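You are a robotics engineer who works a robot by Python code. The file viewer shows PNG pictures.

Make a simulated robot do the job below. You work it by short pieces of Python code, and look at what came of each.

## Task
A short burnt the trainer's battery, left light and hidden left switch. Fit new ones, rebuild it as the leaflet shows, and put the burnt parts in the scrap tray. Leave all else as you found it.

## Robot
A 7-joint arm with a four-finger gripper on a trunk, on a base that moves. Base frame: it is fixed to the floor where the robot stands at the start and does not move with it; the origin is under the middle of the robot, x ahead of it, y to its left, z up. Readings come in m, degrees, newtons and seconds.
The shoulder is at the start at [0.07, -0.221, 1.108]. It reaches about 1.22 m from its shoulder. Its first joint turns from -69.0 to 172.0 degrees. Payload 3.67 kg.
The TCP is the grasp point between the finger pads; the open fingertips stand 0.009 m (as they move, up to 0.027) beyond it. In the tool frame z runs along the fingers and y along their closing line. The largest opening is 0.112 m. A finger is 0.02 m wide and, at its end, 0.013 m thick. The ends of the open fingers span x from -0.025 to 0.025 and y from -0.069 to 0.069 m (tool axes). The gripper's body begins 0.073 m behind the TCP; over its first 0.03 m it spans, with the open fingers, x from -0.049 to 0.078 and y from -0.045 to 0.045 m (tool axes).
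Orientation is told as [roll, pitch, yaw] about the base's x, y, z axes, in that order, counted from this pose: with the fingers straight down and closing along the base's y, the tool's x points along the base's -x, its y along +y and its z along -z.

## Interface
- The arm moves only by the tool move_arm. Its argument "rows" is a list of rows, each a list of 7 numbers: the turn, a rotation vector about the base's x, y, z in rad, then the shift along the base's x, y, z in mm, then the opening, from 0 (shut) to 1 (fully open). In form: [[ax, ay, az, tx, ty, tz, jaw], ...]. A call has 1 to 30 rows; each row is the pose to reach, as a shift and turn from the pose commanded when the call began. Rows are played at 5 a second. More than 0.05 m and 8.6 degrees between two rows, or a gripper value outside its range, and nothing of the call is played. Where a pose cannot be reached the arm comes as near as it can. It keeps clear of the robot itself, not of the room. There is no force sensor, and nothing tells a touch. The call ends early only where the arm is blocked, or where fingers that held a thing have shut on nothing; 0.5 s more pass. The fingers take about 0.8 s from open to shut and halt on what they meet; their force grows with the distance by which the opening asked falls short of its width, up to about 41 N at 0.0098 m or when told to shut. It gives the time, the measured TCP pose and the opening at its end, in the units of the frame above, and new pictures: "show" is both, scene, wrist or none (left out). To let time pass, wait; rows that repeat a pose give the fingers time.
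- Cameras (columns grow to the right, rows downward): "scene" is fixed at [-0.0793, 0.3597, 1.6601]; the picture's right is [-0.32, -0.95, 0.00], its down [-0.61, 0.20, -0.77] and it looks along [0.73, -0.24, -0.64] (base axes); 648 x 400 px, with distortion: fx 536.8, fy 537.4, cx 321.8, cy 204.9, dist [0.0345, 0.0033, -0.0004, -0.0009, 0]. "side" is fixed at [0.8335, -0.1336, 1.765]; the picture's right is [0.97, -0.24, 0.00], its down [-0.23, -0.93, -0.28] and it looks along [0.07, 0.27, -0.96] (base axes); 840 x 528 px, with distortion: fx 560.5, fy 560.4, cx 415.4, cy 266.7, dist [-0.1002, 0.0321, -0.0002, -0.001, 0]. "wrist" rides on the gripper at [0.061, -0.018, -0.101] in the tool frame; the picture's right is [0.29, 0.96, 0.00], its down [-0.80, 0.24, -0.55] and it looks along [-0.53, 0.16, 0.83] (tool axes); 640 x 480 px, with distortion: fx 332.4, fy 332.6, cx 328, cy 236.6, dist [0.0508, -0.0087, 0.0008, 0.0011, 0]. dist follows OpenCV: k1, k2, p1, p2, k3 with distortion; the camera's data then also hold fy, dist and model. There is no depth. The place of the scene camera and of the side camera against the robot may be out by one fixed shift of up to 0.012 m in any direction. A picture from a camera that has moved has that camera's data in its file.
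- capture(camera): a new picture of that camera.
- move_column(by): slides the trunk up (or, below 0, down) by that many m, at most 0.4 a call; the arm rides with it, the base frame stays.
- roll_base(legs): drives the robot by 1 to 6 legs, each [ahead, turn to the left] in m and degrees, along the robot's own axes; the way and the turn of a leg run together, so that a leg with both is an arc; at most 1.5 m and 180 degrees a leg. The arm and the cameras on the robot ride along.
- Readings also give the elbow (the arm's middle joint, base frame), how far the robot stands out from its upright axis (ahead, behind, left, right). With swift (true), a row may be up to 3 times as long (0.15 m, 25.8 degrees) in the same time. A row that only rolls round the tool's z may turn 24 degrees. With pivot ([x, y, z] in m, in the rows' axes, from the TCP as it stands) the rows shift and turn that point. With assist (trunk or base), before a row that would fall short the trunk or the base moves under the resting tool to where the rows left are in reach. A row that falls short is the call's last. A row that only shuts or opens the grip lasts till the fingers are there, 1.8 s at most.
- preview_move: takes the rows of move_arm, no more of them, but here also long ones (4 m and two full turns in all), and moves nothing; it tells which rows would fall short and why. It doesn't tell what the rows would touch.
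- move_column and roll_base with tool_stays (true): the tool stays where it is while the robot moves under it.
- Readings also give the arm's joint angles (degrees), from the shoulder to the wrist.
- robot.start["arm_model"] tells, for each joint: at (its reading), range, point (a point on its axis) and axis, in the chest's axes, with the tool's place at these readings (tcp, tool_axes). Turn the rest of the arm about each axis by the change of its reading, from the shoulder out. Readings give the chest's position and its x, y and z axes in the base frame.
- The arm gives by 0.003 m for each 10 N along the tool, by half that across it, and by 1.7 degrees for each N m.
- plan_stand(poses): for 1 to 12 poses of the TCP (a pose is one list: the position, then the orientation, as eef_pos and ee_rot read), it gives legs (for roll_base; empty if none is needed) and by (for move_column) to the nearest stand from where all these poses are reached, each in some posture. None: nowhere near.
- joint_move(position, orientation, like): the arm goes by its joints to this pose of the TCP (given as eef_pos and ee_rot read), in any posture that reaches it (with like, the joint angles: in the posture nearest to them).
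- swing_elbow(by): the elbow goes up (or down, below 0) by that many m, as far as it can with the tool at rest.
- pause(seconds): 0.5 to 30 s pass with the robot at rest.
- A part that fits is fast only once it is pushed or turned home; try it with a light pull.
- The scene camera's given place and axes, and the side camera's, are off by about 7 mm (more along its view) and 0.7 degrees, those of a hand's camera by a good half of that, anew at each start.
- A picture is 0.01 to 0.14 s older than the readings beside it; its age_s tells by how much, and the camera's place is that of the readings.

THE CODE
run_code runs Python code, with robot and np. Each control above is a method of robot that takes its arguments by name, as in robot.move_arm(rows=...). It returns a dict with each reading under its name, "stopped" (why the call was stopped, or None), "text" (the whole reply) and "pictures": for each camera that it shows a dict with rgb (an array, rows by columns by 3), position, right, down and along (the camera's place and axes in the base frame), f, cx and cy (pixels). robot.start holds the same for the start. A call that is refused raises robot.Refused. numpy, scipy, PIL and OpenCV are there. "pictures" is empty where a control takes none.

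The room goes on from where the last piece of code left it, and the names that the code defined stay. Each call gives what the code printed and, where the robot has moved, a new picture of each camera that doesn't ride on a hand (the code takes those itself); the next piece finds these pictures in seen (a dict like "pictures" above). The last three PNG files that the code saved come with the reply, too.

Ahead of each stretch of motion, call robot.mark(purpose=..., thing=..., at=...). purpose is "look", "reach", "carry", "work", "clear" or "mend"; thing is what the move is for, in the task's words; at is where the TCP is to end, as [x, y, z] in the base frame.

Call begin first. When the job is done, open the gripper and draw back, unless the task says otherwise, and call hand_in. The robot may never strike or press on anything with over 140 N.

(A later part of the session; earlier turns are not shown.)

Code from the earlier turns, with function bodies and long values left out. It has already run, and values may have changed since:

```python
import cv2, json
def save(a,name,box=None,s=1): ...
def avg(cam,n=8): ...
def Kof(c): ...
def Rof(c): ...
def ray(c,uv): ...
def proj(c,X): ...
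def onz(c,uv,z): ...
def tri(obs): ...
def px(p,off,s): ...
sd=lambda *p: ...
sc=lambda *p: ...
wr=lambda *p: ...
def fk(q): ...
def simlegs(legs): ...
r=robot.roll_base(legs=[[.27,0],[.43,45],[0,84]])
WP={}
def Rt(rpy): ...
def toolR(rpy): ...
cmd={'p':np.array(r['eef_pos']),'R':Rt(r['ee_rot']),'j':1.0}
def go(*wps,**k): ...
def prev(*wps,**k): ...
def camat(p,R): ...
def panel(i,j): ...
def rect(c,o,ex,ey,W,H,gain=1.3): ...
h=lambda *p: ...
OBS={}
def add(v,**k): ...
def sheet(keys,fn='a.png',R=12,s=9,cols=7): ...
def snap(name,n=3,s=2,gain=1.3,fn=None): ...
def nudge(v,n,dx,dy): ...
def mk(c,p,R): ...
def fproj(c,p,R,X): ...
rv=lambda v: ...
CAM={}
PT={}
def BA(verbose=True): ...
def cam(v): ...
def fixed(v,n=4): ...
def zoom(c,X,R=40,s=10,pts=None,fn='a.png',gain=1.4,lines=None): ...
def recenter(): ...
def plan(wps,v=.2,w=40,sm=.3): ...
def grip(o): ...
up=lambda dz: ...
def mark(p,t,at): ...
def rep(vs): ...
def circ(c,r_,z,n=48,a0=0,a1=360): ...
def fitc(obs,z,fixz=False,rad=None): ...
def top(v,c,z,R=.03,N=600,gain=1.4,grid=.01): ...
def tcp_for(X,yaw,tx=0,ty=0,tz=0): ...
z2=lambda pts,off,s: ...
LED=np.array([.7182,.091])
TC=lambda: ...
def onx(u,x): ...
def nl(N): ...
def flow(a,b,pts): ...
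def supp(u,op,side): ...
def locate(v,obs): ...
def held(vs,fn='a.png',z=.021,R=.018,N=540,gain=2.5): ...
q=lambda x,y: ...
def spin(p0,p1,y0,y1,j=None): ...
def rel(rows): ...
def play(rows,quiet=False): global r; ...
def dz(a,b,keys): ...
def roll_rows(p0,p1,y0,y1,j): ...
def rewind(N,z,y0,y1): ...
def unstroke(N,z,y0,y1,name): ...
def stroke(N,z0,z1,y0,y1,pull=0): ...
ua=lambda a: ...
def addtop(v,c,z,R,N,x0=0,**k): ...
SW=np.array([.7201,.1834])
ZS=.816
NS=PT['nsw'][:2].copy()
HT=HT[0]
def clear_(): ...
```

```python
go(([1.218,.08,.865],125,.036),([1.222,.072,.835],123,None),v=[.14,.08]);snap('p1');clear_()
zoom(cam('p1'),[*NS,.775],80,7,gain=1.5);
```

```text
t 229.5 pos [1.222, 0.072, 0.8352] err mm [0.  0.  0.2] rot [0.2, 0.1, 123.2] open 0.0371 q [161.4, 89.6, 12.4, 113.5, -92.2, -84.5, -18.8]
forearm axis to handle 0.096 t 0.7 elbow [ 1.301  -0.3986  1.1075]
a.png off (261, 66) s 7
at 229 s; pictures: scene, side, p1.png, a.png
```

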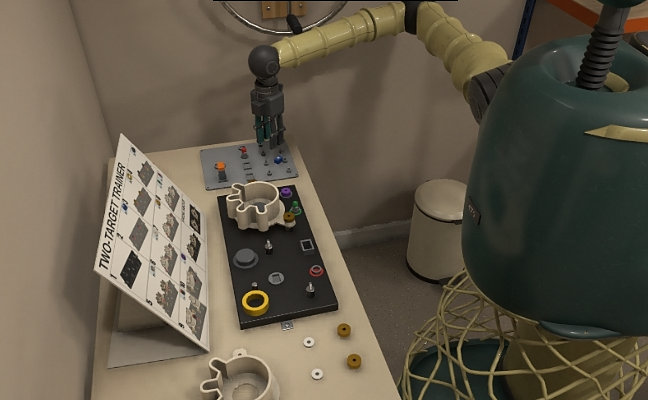

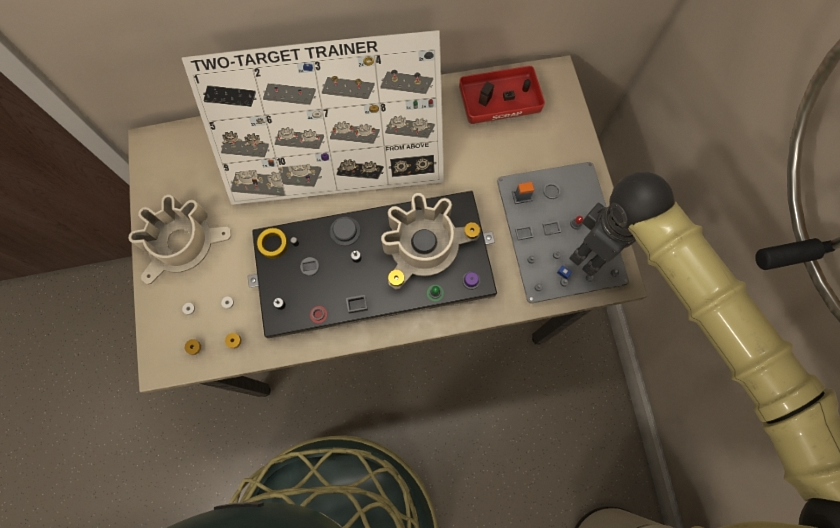

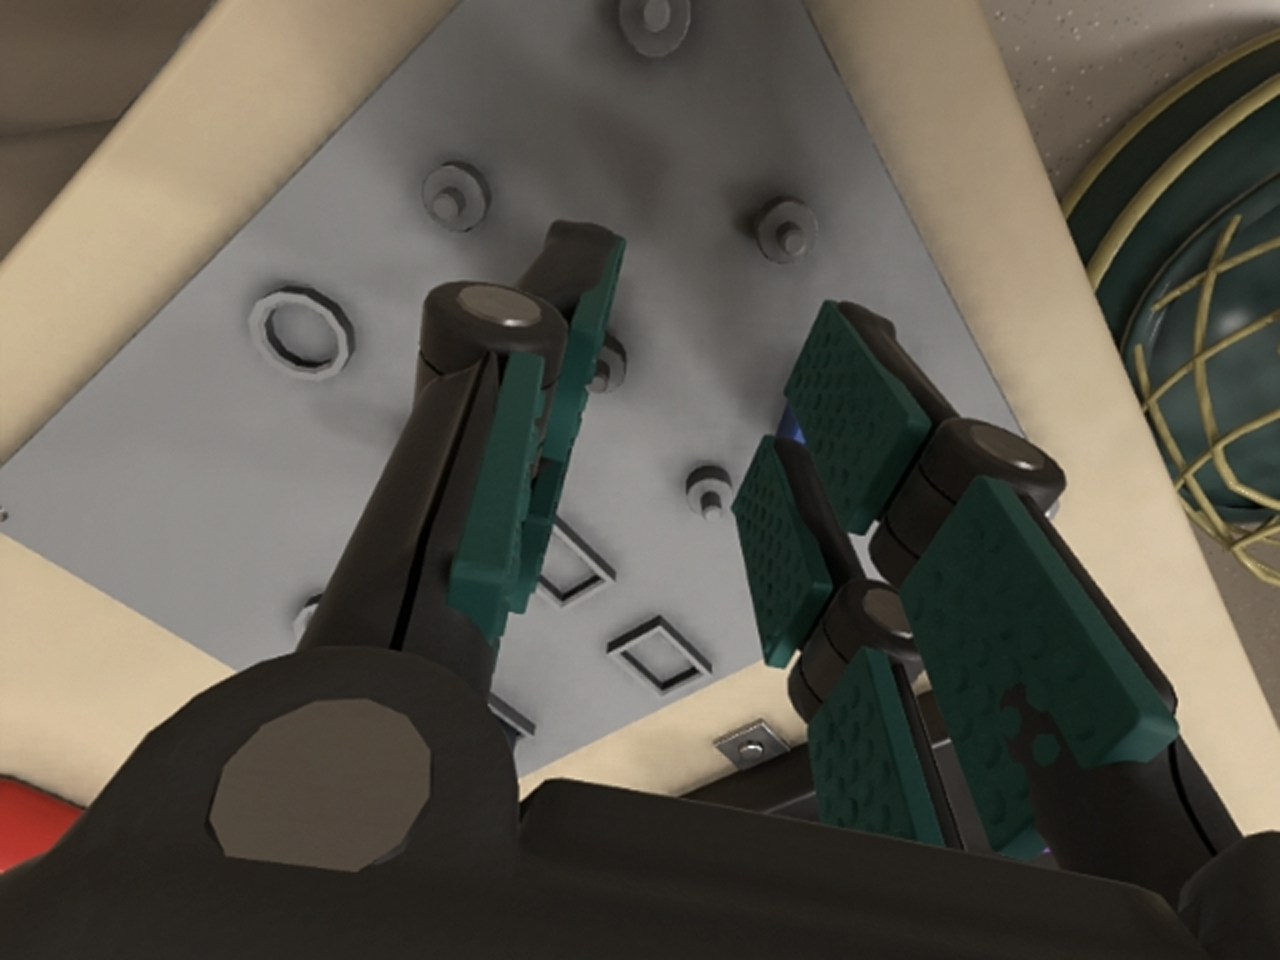

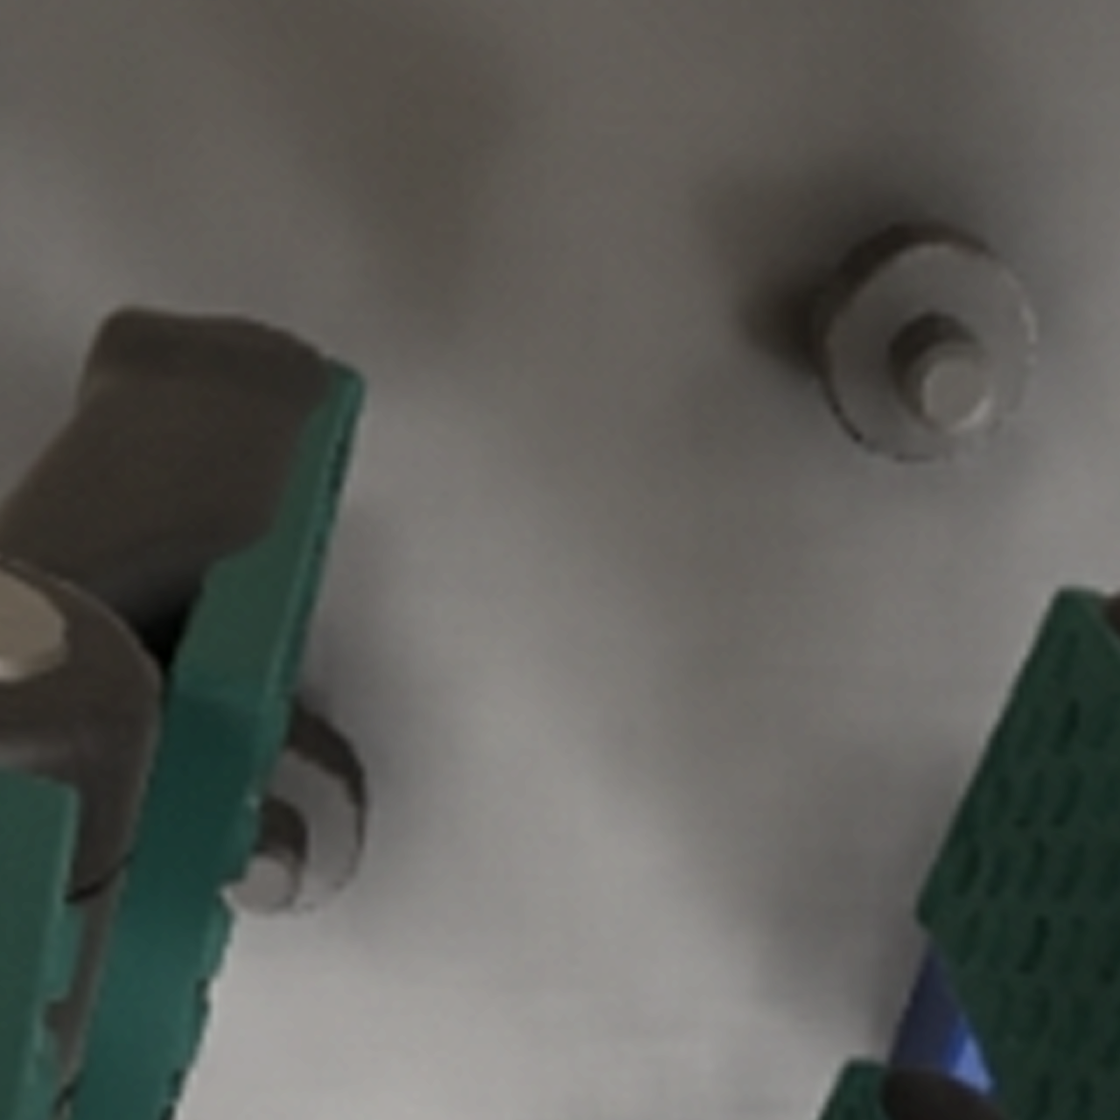

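```python
S1=fixed('S',8);C1=fixed('C',8)
save(np.hstack([top(CAM['S'],(1.2,.09),.777,.08,800),top(S1,(1.2,.09),.777,.08,800)]),'a.png')
save(np.hstack([zoom(CAM['C'],[1.2,.09,.77],35,12,fn=None),zoom(C1,[1.2,.09,.77],35,12,fn=None)]),'b.png');print(r['text'])
```

```text
clock: 229.5
eef_pos: [1.222, 0.072, 0.8352]
ee_rot: [0.2, 0.1, 123.2]
opening: 0.0371
joint angles: [161.4, 89.6, 12.4, 113.5, -92.2, -84.5, -18.8]
elbow: [1.301, -0.3986, 1.1075]
joints allow a turn about the tool's z of: [190.0, -150.0]
trunk travel left (down, up): [-0.556, 0.284]
robot x, y, heading: [0.5546, -0.3822, 80.6]
stands out: [0.612, 0.28, 0.3, 0.822]
chest position: [0.5553, -0.384, 1.1087]
chest axes: [[0.1612, 0.9869, -0.0001], [-0.9869, 0.1612, 0.003], [0.003, -0.0004, 1.0]]
at 229 s; pictures: a.png, b.png
```

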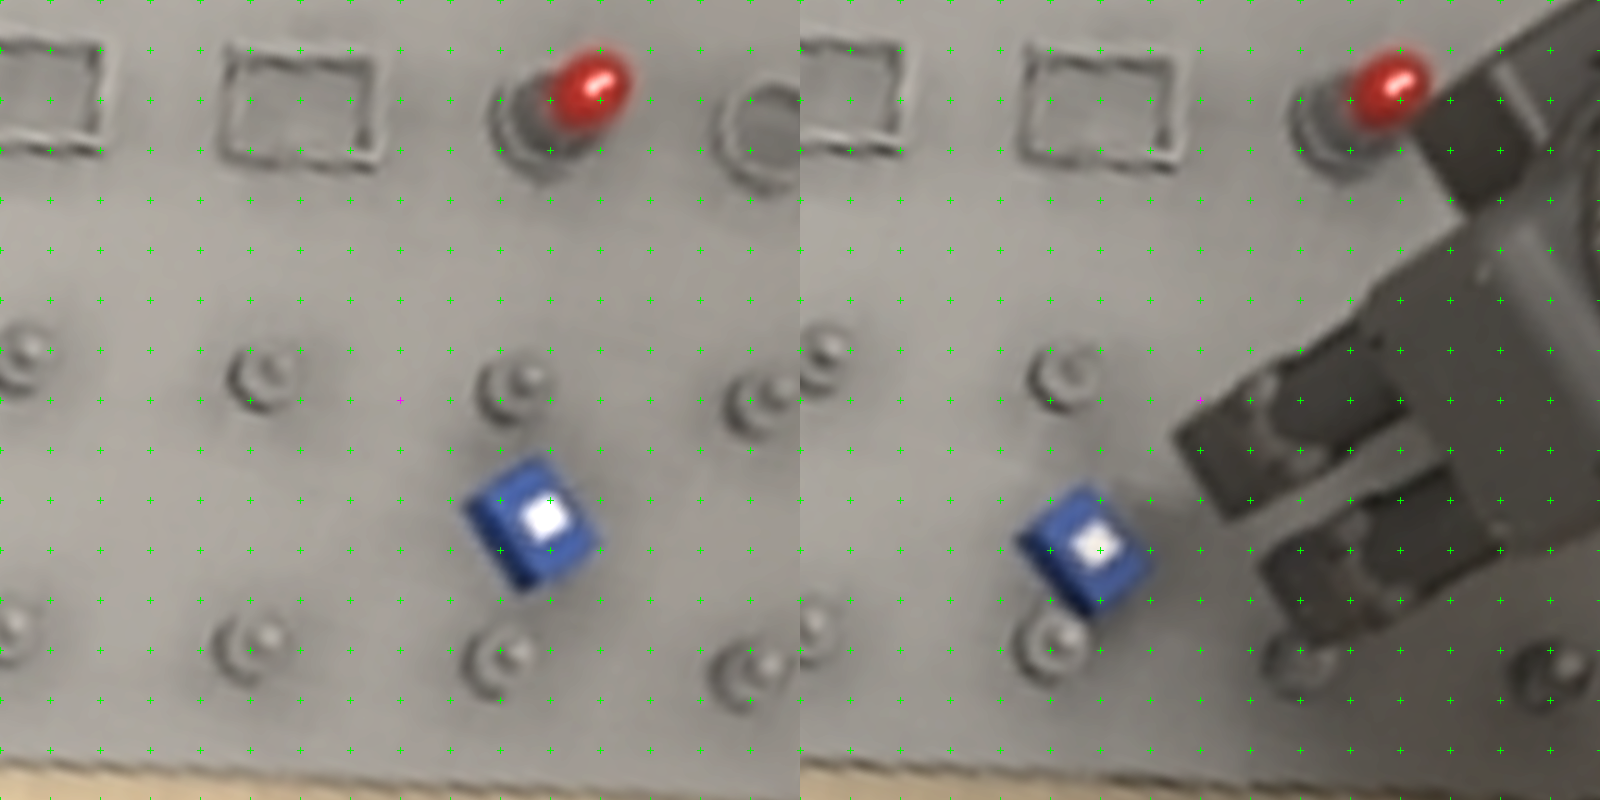

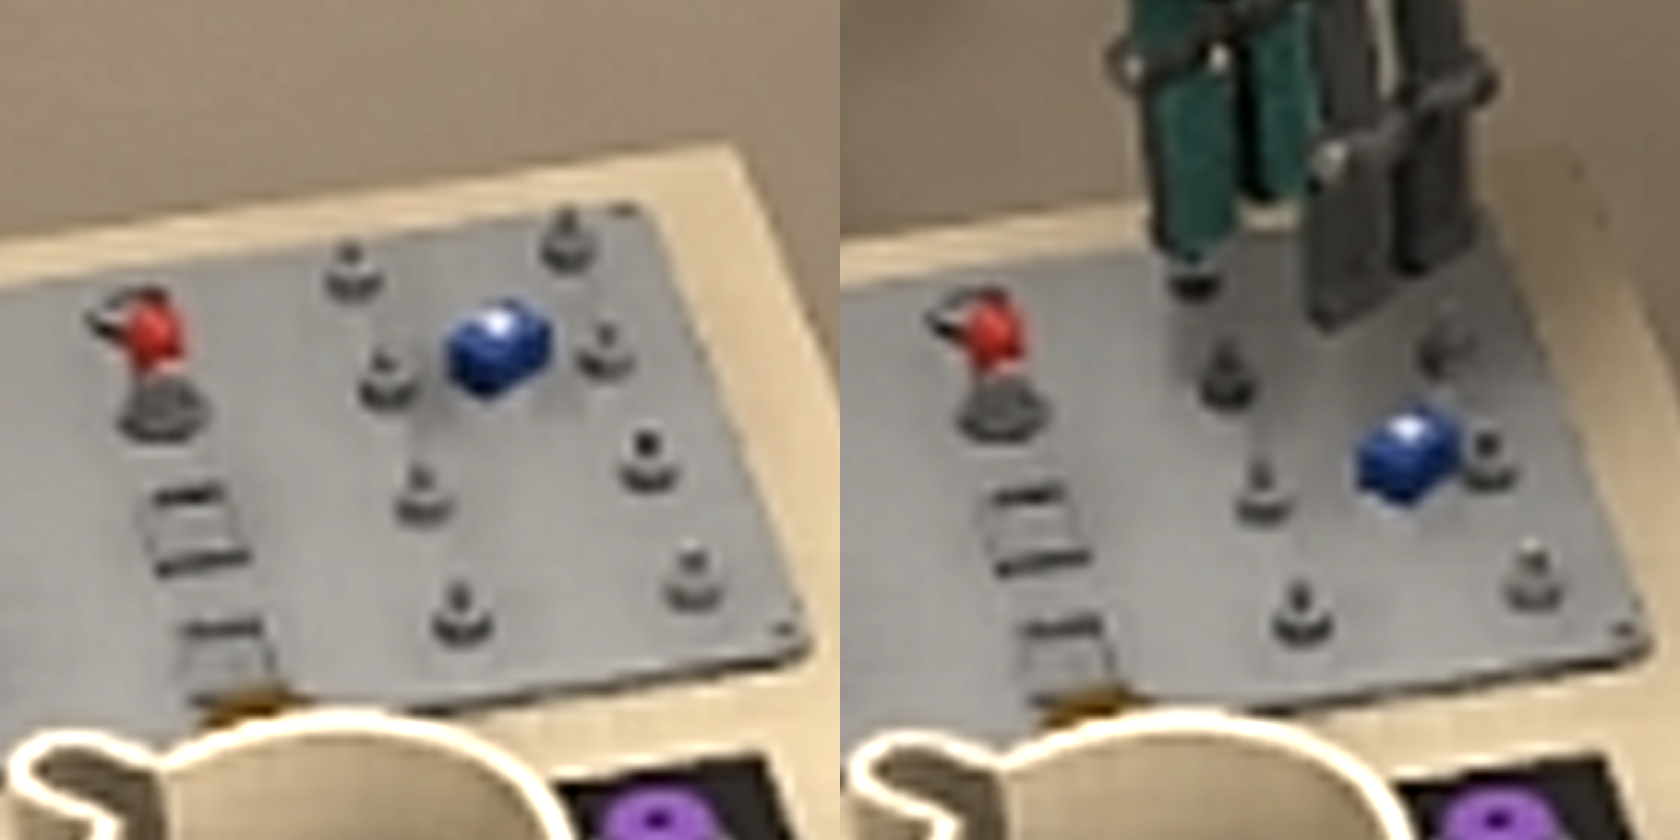

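```python
NS=np.array([1.178,.060]);YS=130
mark('reach','new switch',tcp_for([*NS,.798],YS,-.011))
go((tcp_for([*NS,.822],YS,-.011),YS,.03),v=.08);snap('p2');clear_()
zoom(cam('p2'),[*NS,.775],60,9,gain=2.);
```

```text
t 231.1 pos [1.1845, 0.0521, 0.822] err mm [-0.6  0.5  0. ] rot [0.0, 0.0, 129.9] open 0.0286 q [151.8, 93.7, 22.6, 118.9, -95.7, -86.7, -21.8]
forearm axis to handle 0.13 t 0.71 elbow [ 1.2954 -0.4113  1.0761]
a.png off (273, 135) s 9
at 231 s; pictures: scene, side, p2.png, a.png
```

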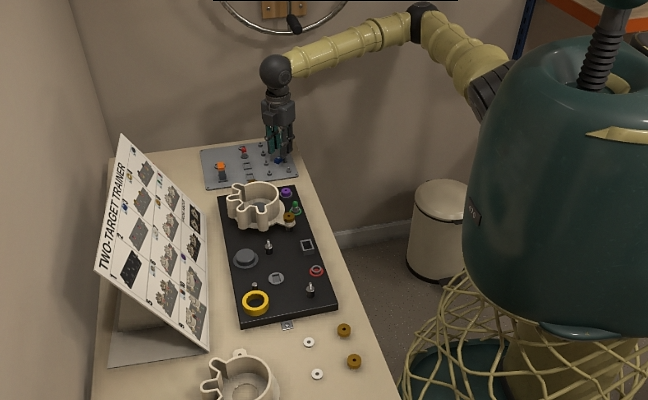

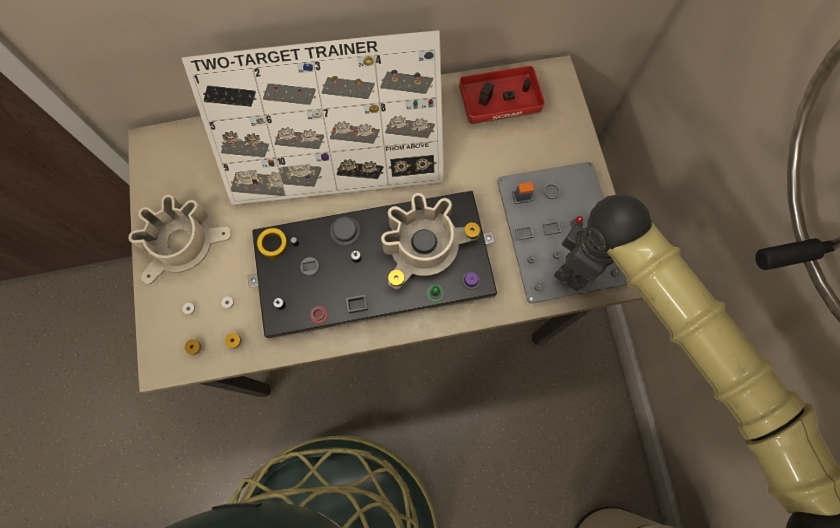

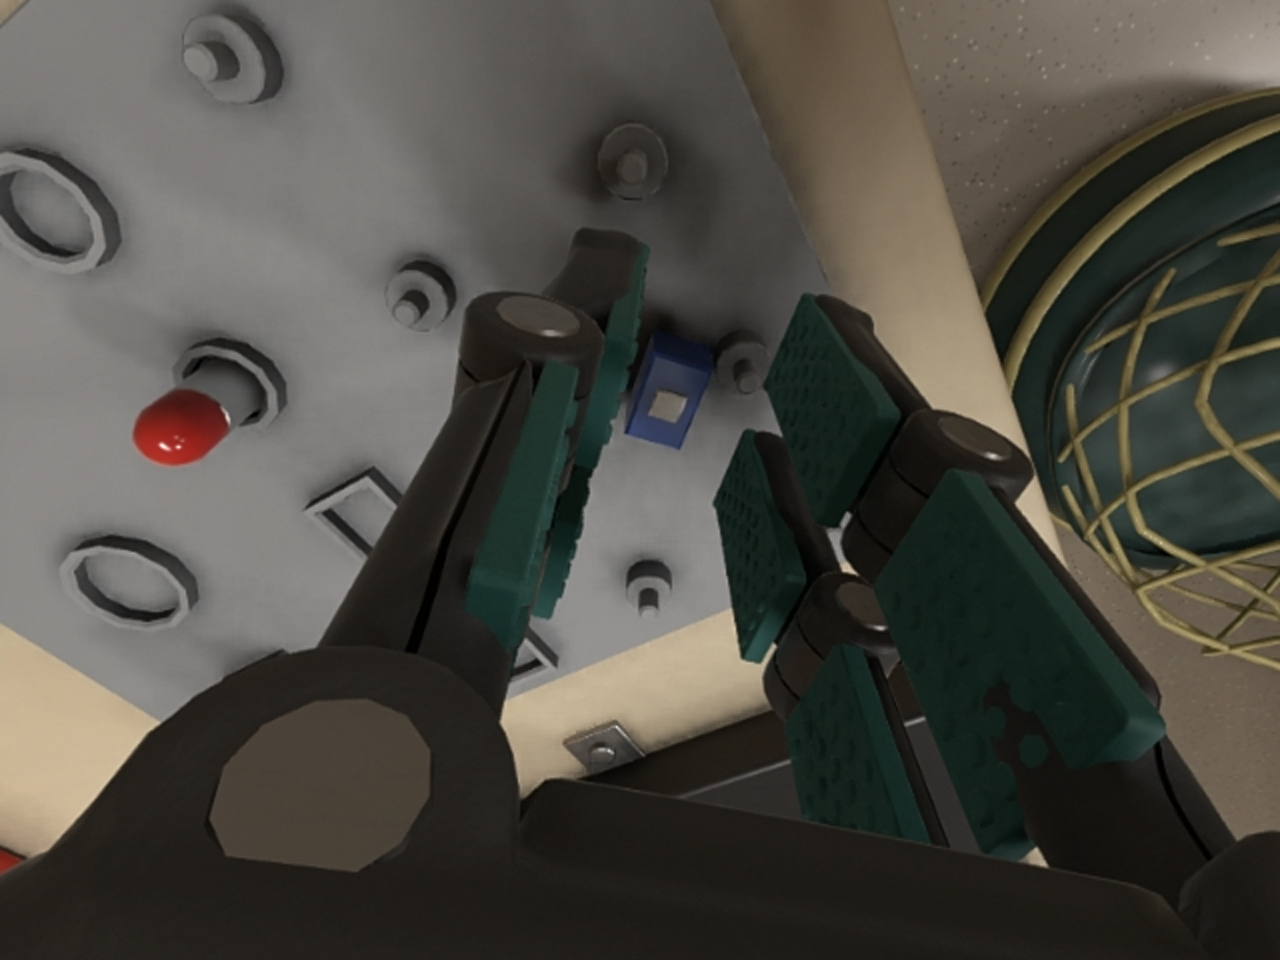

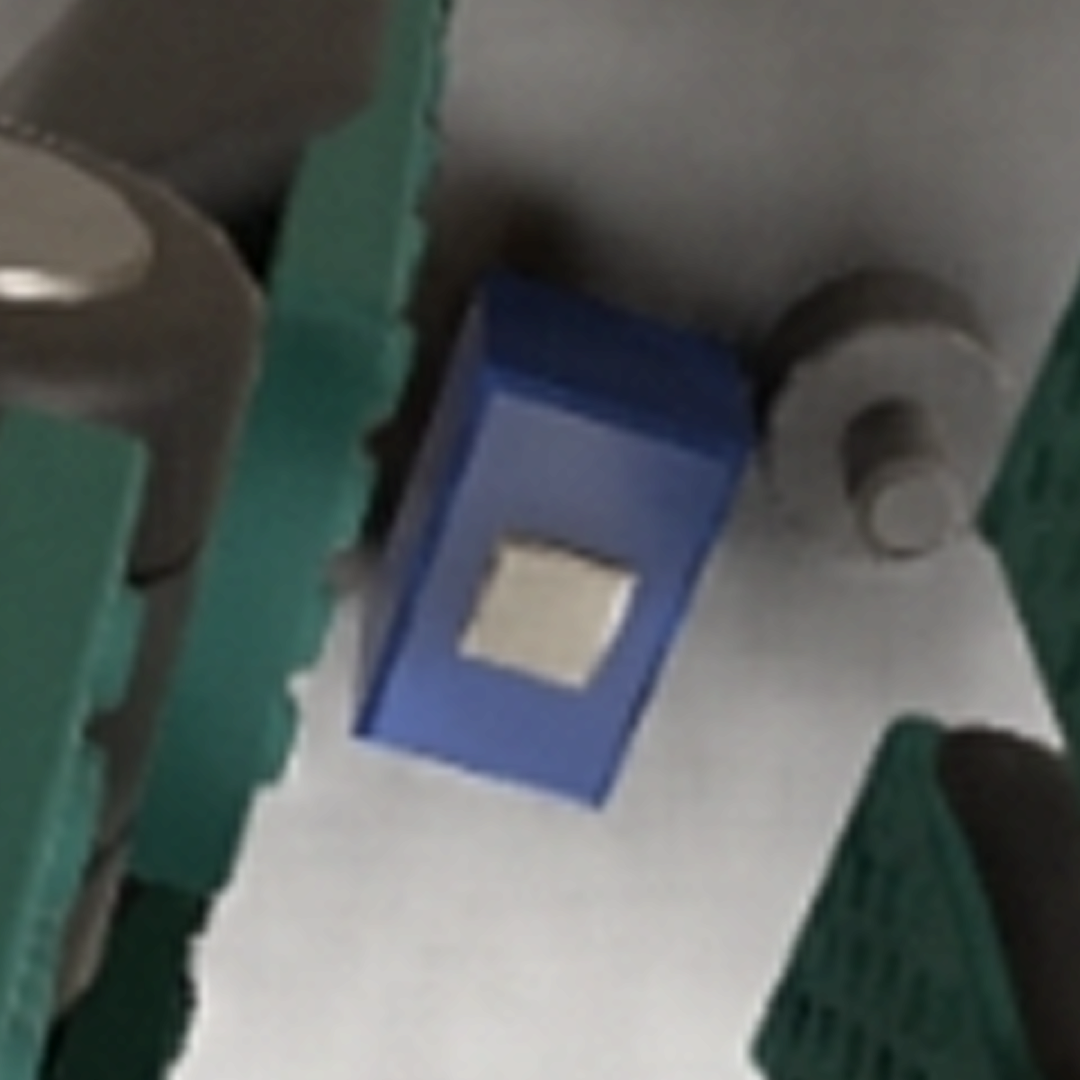

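```python
zz=lambda *p:px(p,(273,135),9)
add('p2',pg23=(631,168),pg13=(405,314),pg14=(198,63),pg11=(648,610));OBS[('p2','pg22')]=zz(911,510)
add('p1',pg23=(794,243),pg14=(444,208),pg24=(656,14),pg12=(712,512))
BA(['pg22','pg23','pg13','pg12','pg14'])
c=cam('p2');T_=lambda X:c['M'].T@(X-c['p'])
print('hand',c['p'],c['p']-cmd['p'],'peg',T_(PT['pg22']),'pegA',T_(PT['pg12']),'peg23',T_(PT['pg23']))
for z in(.7745,.776,.7775,.779):
    Q=np.array([T_(onz(c,zz(*p),z)) for p in[(487,372),(755,447),(603,808),(357,737)]]);d=Q[0]+Q[1]-Q[2]-Q[3]
    print(z,Q.mean(0),'len',np.linalg.norm(d)/2,'wid',np.linalg.norm(Q[1]+Q[2]-Q[0]-Q[3])/2,'ang',np.degrees(np.arctan2(d[1],d[0])))
def zat(c,uv,xy):
    o,d=ray(c,uv);t=(np.array(xy)-o[:2])@d[:2]/(d[:2]@d[:2]);return o+t*d
print('base top',zat(c,zz(885,443),PT['pg22'][:2]))
print('white',tri([(c,zz(548,617)),(S1,proj(S1,[1.12+(1096-800)*.0002,.17-544*.0002,.777])[0])]))
print('bottom',zat(c,zz(484,273),onz(c,zz(487,372),.7765)[:2]))
```

```text
dt [-5.945  -4.7007  6.875 ] [0.2754 0.2071 0.5487] dr [-0.0246  0.2118  0.0271] off [-0.0775  0.0157 -0.0025] ab [-0.2993  0.2777  0.4612] ztip [0.0316, 0.06, 0.1119] [0.0265 0.0238 0.0083]
[('b1', 'hBL', array([ 0.1, -1.3])), ('l1', 'hBL', array([0.5, 1.2])), ('finger rms', 0.6970304555470133)]
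pg12 [1.1757 0.0969 0.7798] [0.4 0.4 0.8]
pg13 [1.2257 0.0944 0.7805] [0.3 0.4 0.9]
pg14 [1.2758 0.0917 0.7804] [0.4 0.4 1. ]
pg22 [1.1726 0.0421 0.7807] [0.4 0.4 0.8]
pg23 [1.2227 0.0392 0.7802] [0.4 0.4 0.9]
hand [1.1851 0.0513 0.8215] [ 0.     -0.0003 -0.0005] peg [-0.0011  0.0155  0.0408] pegA [-0.041  -0.022   0.0416] peg23 [ 0.0334 -0.0209  0.0414]
0.7745 [-0.0139  0.0009  0.0469] len 0.022573572100315725 wid 0.014266471064233737 ang 1.9927364716395761
0.776 [-0.0131  0.0007  0.0454] len 0.02233416515810114 wid 0.014115166157836916 ang 1.9927364716396583
0.7775 [-0.0124  0.0004  0.044 ] len 0.0220947582158867 wid 0.013963861251440106 ang 1.992736471639313
0.779 [-0.0117  0.0002  0.0425] len 0.021855351273672042 wid 0.0138125563450432 ang 1.9927364716396159
base top [1.1727 0.0424 0.7726]
white (array([1.1777, 0.0602, 0.7813]), [array([-0.2,  0.1]), array([0. , 0.1])])
bottom [1.1888 0.0567 0.7632]
at 231 s; pictures: none, as the robot has not moved
```

```python
g=cmd['p']+c['M']@[-.0006,.0007,0]
go(([g[0],g[1],.809],128,.025),([g[0],g[1],.7998],None,None),v=[.04,.02]);snap('p3',s=1.5,gain=2.);rep(['p3'])
assert r['eef_pos'][2]<.803
grip(0);snap('p4',s=1.5,gain=2.)
mark('carry','new switch',tcp_for([*SW,.817],176.4,-.0115))
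go((up(.03),None,None),v=.05);snap('p5',s=1.5,gain=2.);held(['p3','p4','p5'],z=.0215,R=.027)
```

```text
t 232.4 pos [1.1841, 0.0527, 0.8014] err mm [-0.   1.1  1.6] rot [0.1, 0.0, 128.0] open 0.0261 q [150.5, 92.6, 20.7, 118.4, -96.1, -83.4, -19.6]
p3 read [-0.   1.1  1.6] cam [-0.1  0.3  1.9] fit [-0.1  0.3  0.8] [  0.16   0.06 127.98]
t 233.0 pos [1.1838, 0.0518, 0.8002] err mm [-0.3  0.2  0.4] rot [0.4, 0.0, 128.0] open 0.0144 q [150.5, 92.7, 20.7, 118.4, -95.9, -83.5, -19.7]
t 234.3 pos [1.1853, 0.051, 0.8291] err mm [ 1.2 -0.6 -0.7] rot [0.2, -0.1, 128.1] open 0.0144 q [151.8, 94.1, 23.8, 119.0, -95.2, -87.9, -20.0]
at 234 s; pictures: scene, side, p4.png, p5.png, a.png
```

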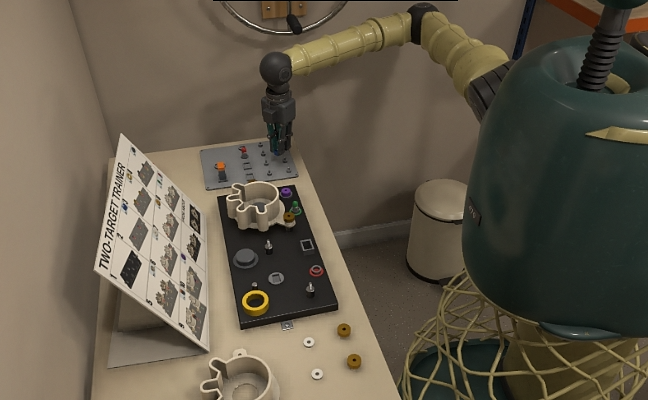

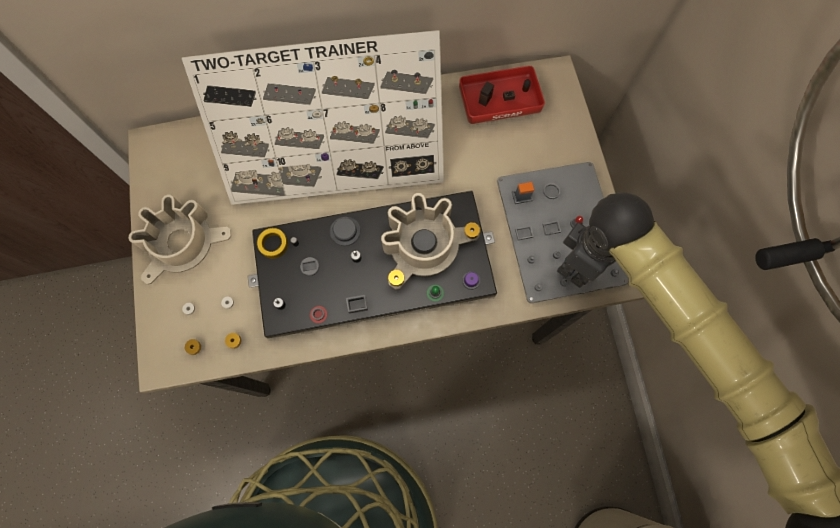

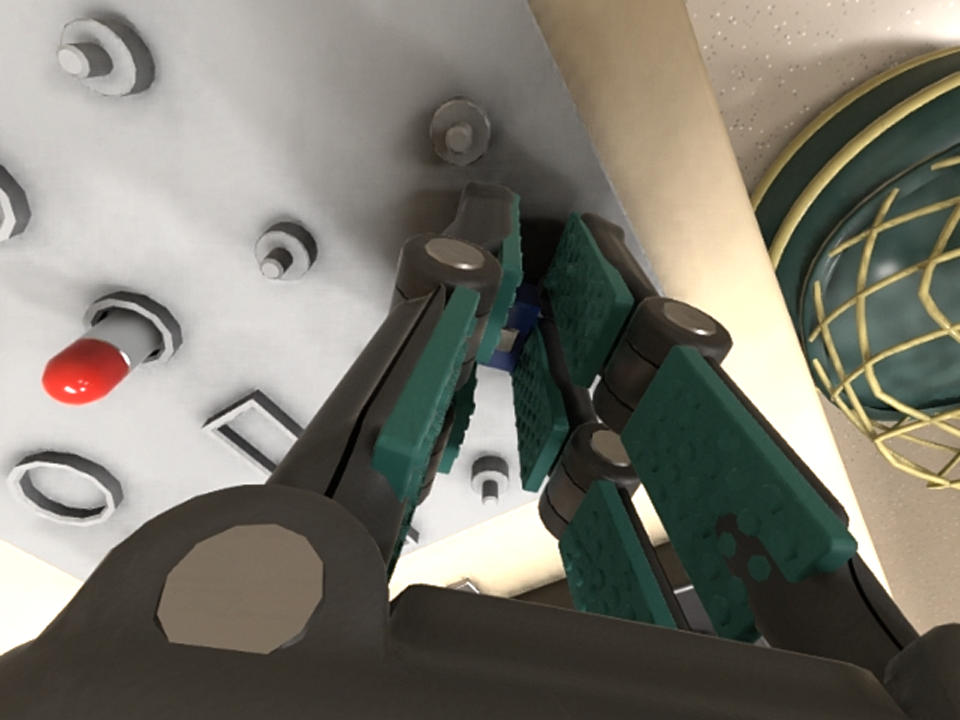

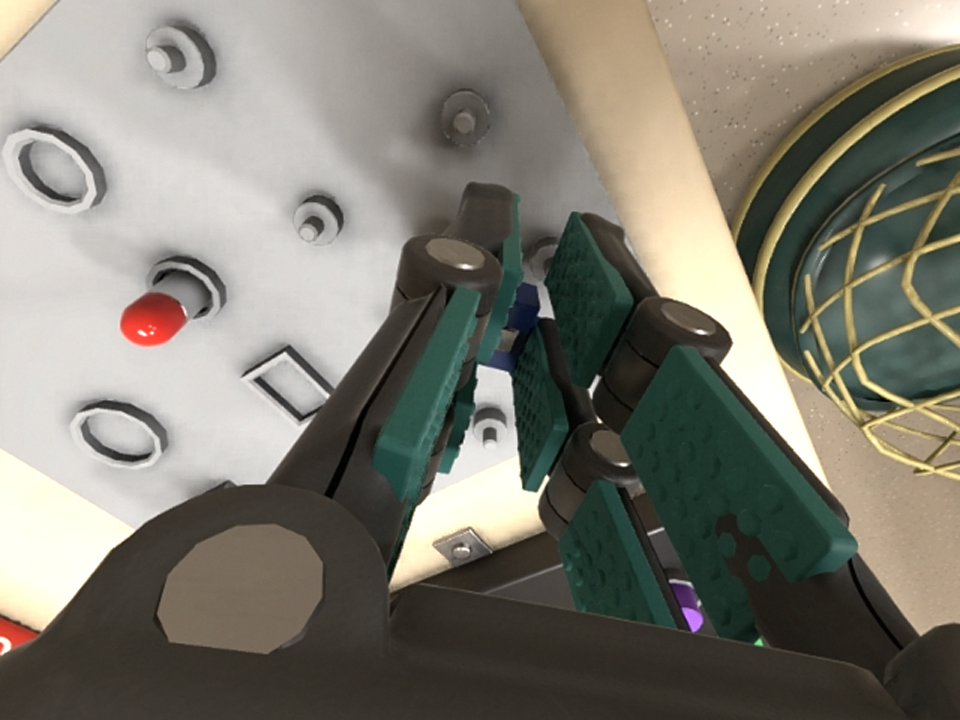

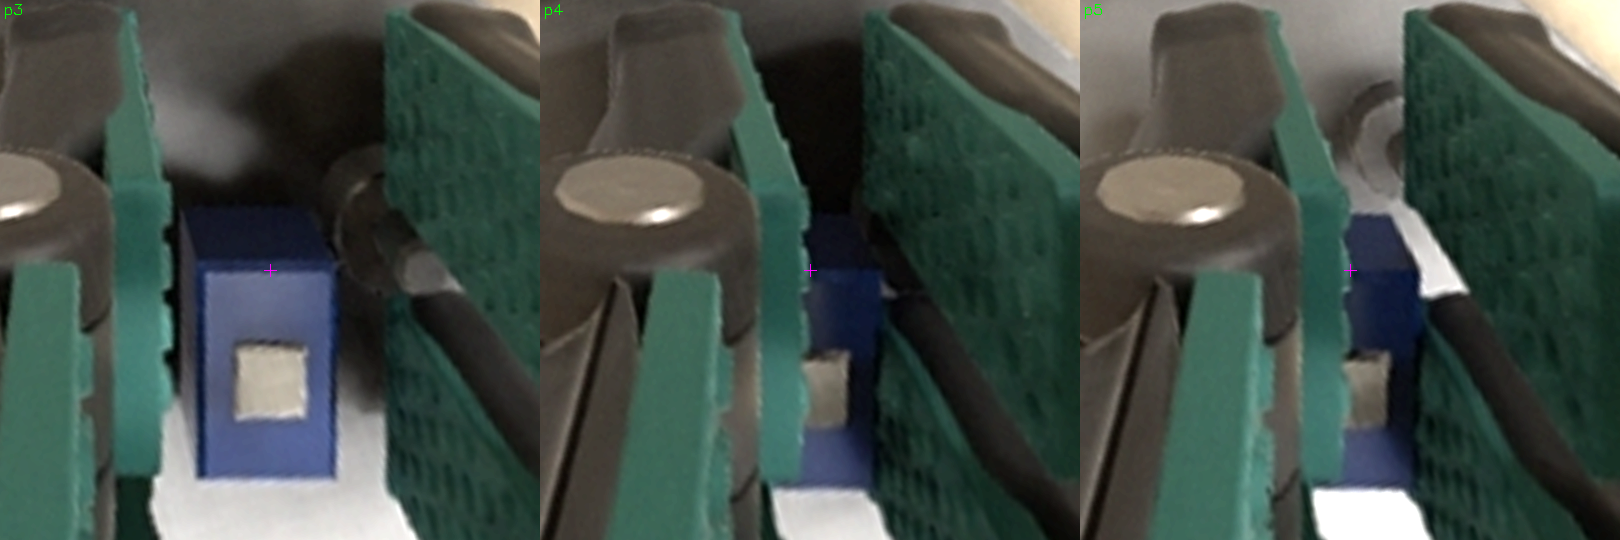

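```python
TS=tcp_for([*SW,0],176.4,-.0112)[:2]
go(([1.15,.07,.905],135,None),([1.05,.11,.92],148,None),([.78,.18,.915],176.2,None),([*TS,.875],None,None),([*TS,.8245],None,None),v=[.15,.2,.22,.14,.07],sm=.4);snap('q1',gain=2.);rep(['q1']);print(r['elbow'])
def match(a,b,pts,R=11,S=8):
    """pts: 3D points seen in view a; find them in view b through the horizontal plane at each point's height; returns pixels in b"""
    out=[]
    for X in pts:
        X=PT[X] if isinstance(X,str) else np.array(X);s=.00025
        A=rect(cam(a),X+[-R*.001,R*.001,0],np.array([s,0,0]),np.array([0,-s,0]),8*R+1,8*R+1,1.);B=rect(cam(b),X+[-(R+S)*.001,(R+S)*.001,0],np.array([s,0,0]),np.array([0,-s,0]),8*(R+S)+1,8*(R+S)+1,1.)
        m=cv2.matchTemplate(B,A,cv2.TM_CCOEFF_NORMED);_,sc_,_,l=cv2.minMaxLoc(m);d=np.array([l[0]-4*S,4*S-l[1]])*s;print('  ',X,'appears shifted mm',d*1e3,'score %.2f'%sc_);out.append(d)
    return np.array(out)
match('s3','q1',['post',[*LED,.791]]);held(['s3','q1'],z=.034,R=.027,gain=3.)
save(np.hstack([top('s2',SW,.787,.025,700,3.,.005),top('q1',SW,.787,.025,700,3.,.005)]),'b.png')
```

```text
t 238.6 pos [0.732, 0.1841, 0.8245] err mm [0.7 1.4 0. ] rot [0.1, -0.1, 175.9] open 0.0138 q [120.6, 30.7, 46.1, 123.2, -79.9, -54.4, -16.3]
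q1 read [0.7 1.4 0. ] cam [ 1.1  0.2 -0.1] fit [ 0.4  0.4 -0. ] [  0.12   0.01 176.02]
[1.0879, 0.0153, 1.3193]
   [0.703  0.2349 0.8022] appears shifted mm [ 0.5  -0.75] score 0.97
   [0.7182 0.091  0.791 ] appears shifted mm [ 0.5 -1. ] score 0.96
at 239 s; pictures: scene, side, q1.png, a.png, b.png
```

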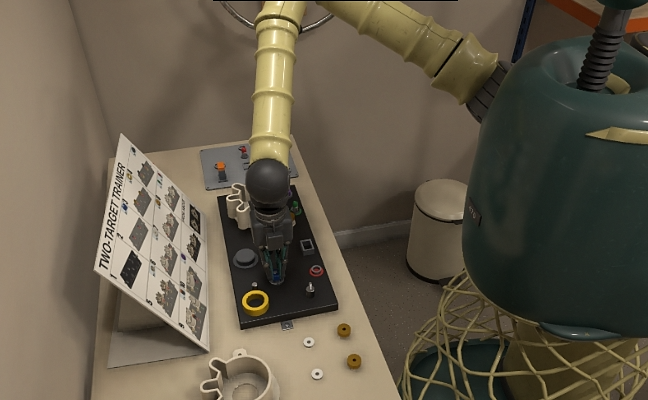

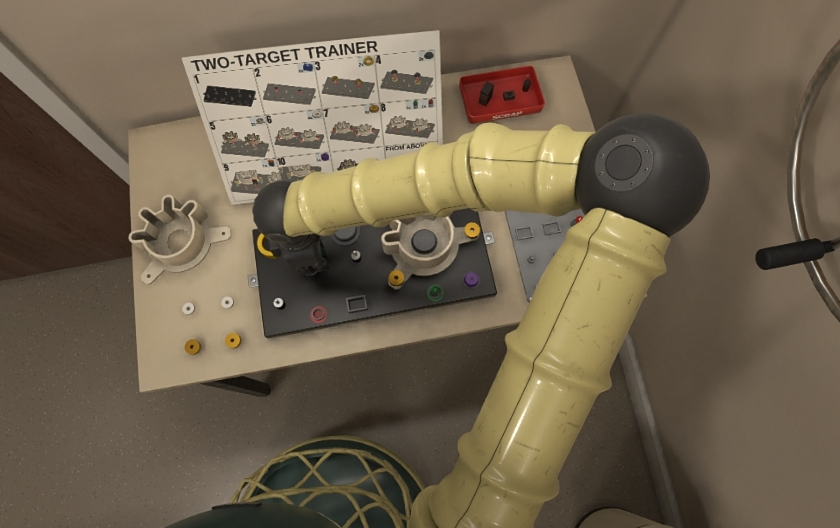

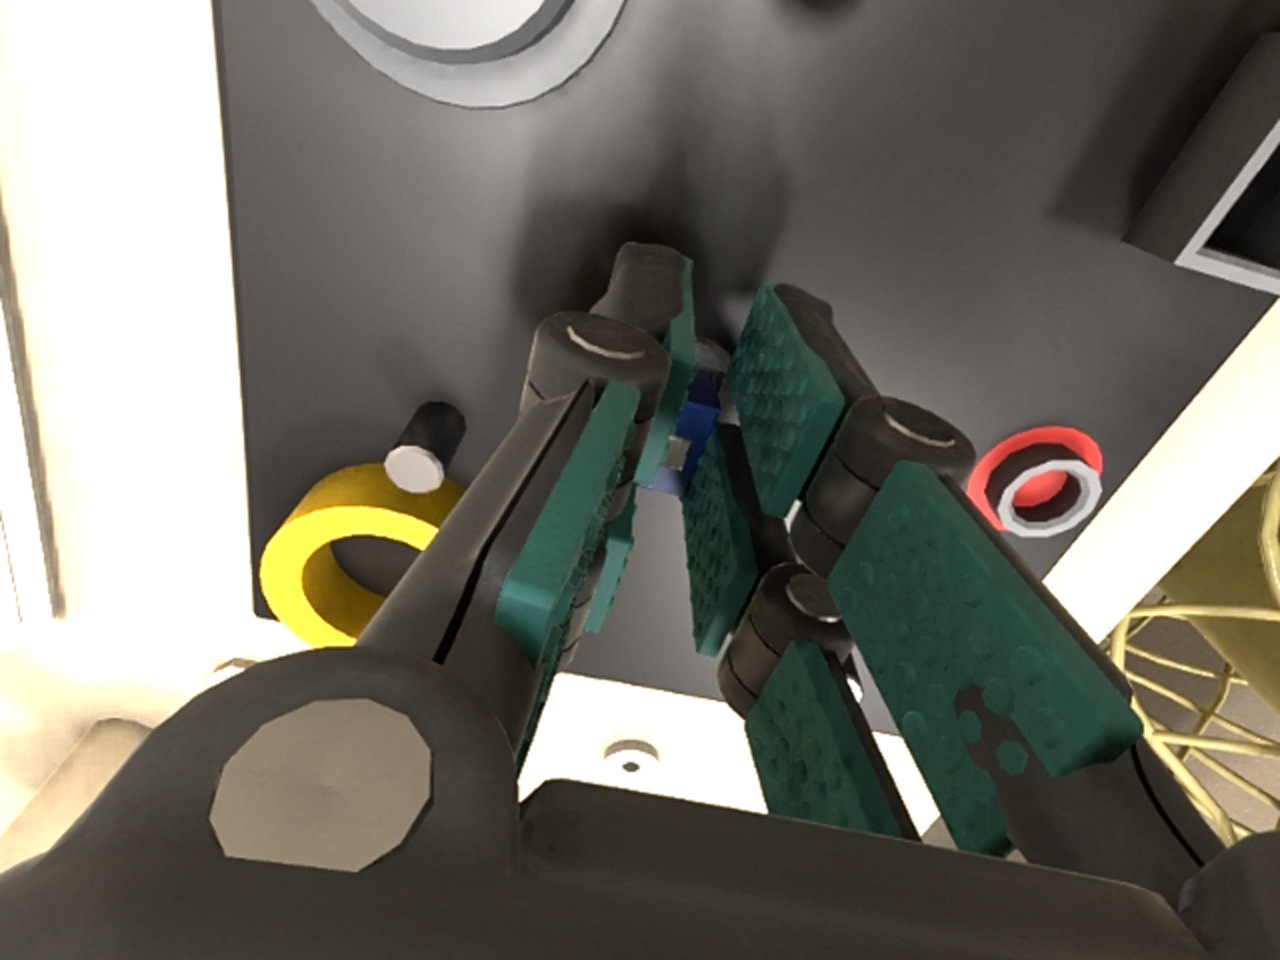

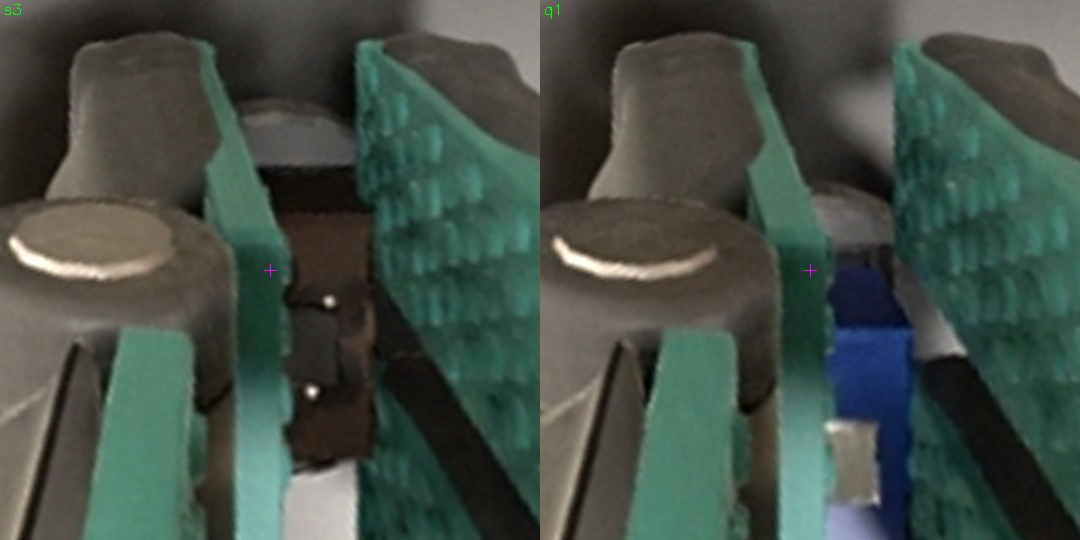

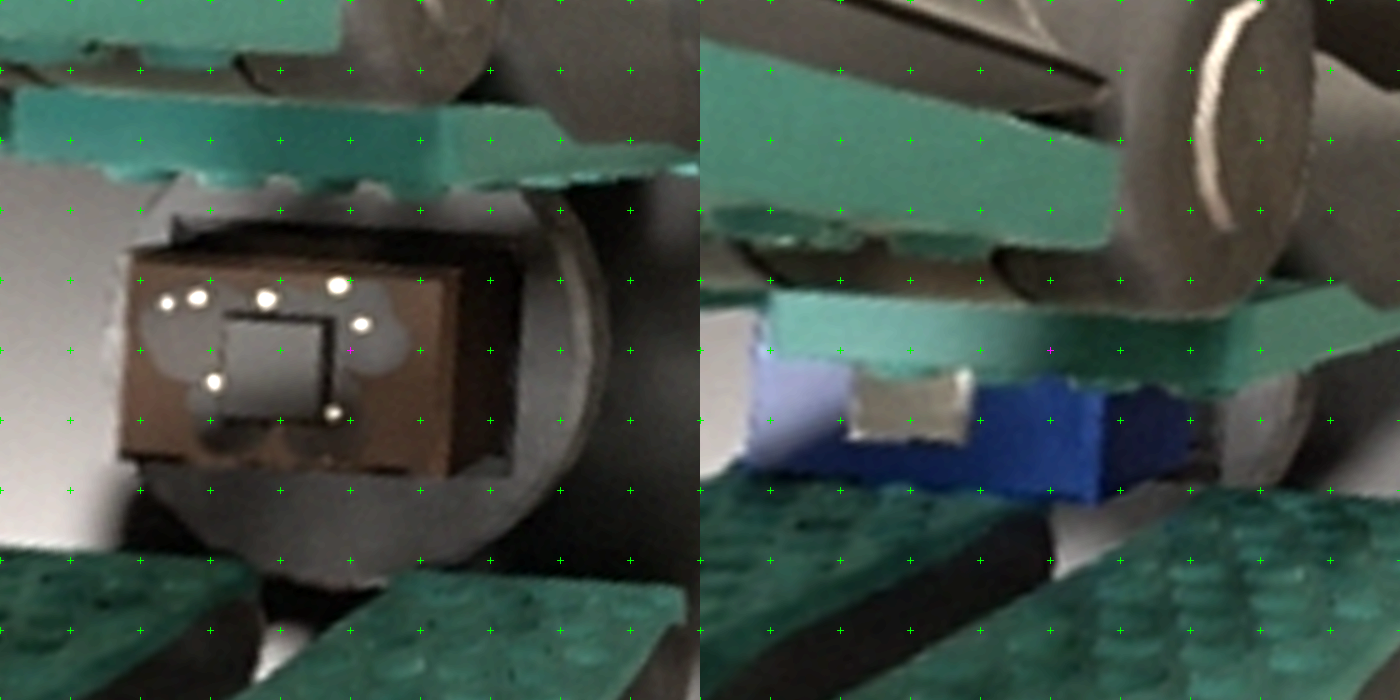

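```python
TS=TS+[0,-.0007];mark('work','new switch',[*TS,.817])
go(([*TS,.8228],176.5,None),([*TS,.8175],None,None),v=.012);snap('q2',s=1,gain=2.)
go(([*TS,.8105],None,None),v=.015);snap('q3',s=1.5,gain=2.);rep(['q1','q2','q3'])
def shift(a,b,keys):
    X=np.array([PT[k] if isinstance(k,str) else k for k in keys]);c=cam(a);g=lambda v:cv2.cvtColor(WP[v]['rgb'],cv2.COLOR_RGB2GRAY);p=proj(c,X).astype('f4').reshape(-1,1,2)
    f=(cv2.calcOpticalFlowPyrLK(g(a),g(b),p,None,winSize=(21,21),maxLevel=3)[0]-p).reshape(-1,2);J=np.stack([(proj(c,X-e*.001)-proj(c,X)).ravel() for e in np.eye(3)],1)
    s=np.linalg.lstsq(J,f.ravel(),rcond=None)[0];print(a,b,'hand shift mm',s.round(2),'res',(J@s-f.ravel()).round(1));return s
KS=['post',[*LED,.791],'hBL']
shift('q1','q2',KS);shift('q2','q3',KS);held(['q1','q2','q3'],z=.0222,R=.027,gain=3.)
```

```text
t 240.1 pos [0.7311, 0.1819, 0.817] err mm [-0.2 -0.1 -0.5] rot [-0.1, 0.0, 176.5] open 0.0138 q [120.1, 30.4, 45.7, 123.3, -80.7, -53.8, -16.1]
t 241.0 pos [0.7306, 0.1833, 0.8177] err mm [-0.7  1.3  7.2] rot [0.1, -0.3, 176.4] open 0.0138 q [120.0, 30.4, 45.6, 123.1, -80.6, -53.5, -16.5]
q1 read [0.7 1.4 0. ] cam [ 1.1  0.2 -0.1] fit [ 0.4  0.4 -0. ] [  0.12   0.01 176.02]
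q2 read [-0.2 -0.1 -0.5] cam [-1.4  1.1  1.3] fit [-0.4  0.2  0.2] [ -0.11   0.   176.54]
q3 read [-0.7  1.3  7.2] cam [-1.1 -0.1  7. ] fit [-0.4  0.3  3.2] [ -0.    -0.14 176.48]
q1 q2 hand shift mm [-0.45 -1.32 -7.58] res [ 0.3  2.1  0.8 -0.5 -0.9 -1.5]
q2 q3 hand shift mm [ 0.05  0.55 -1.22] res [-0.   0.2  0.4  0.  -0.3 -0.2]
at 241 s; pictures: scene, side, q2.png, q3.png, a.png
```

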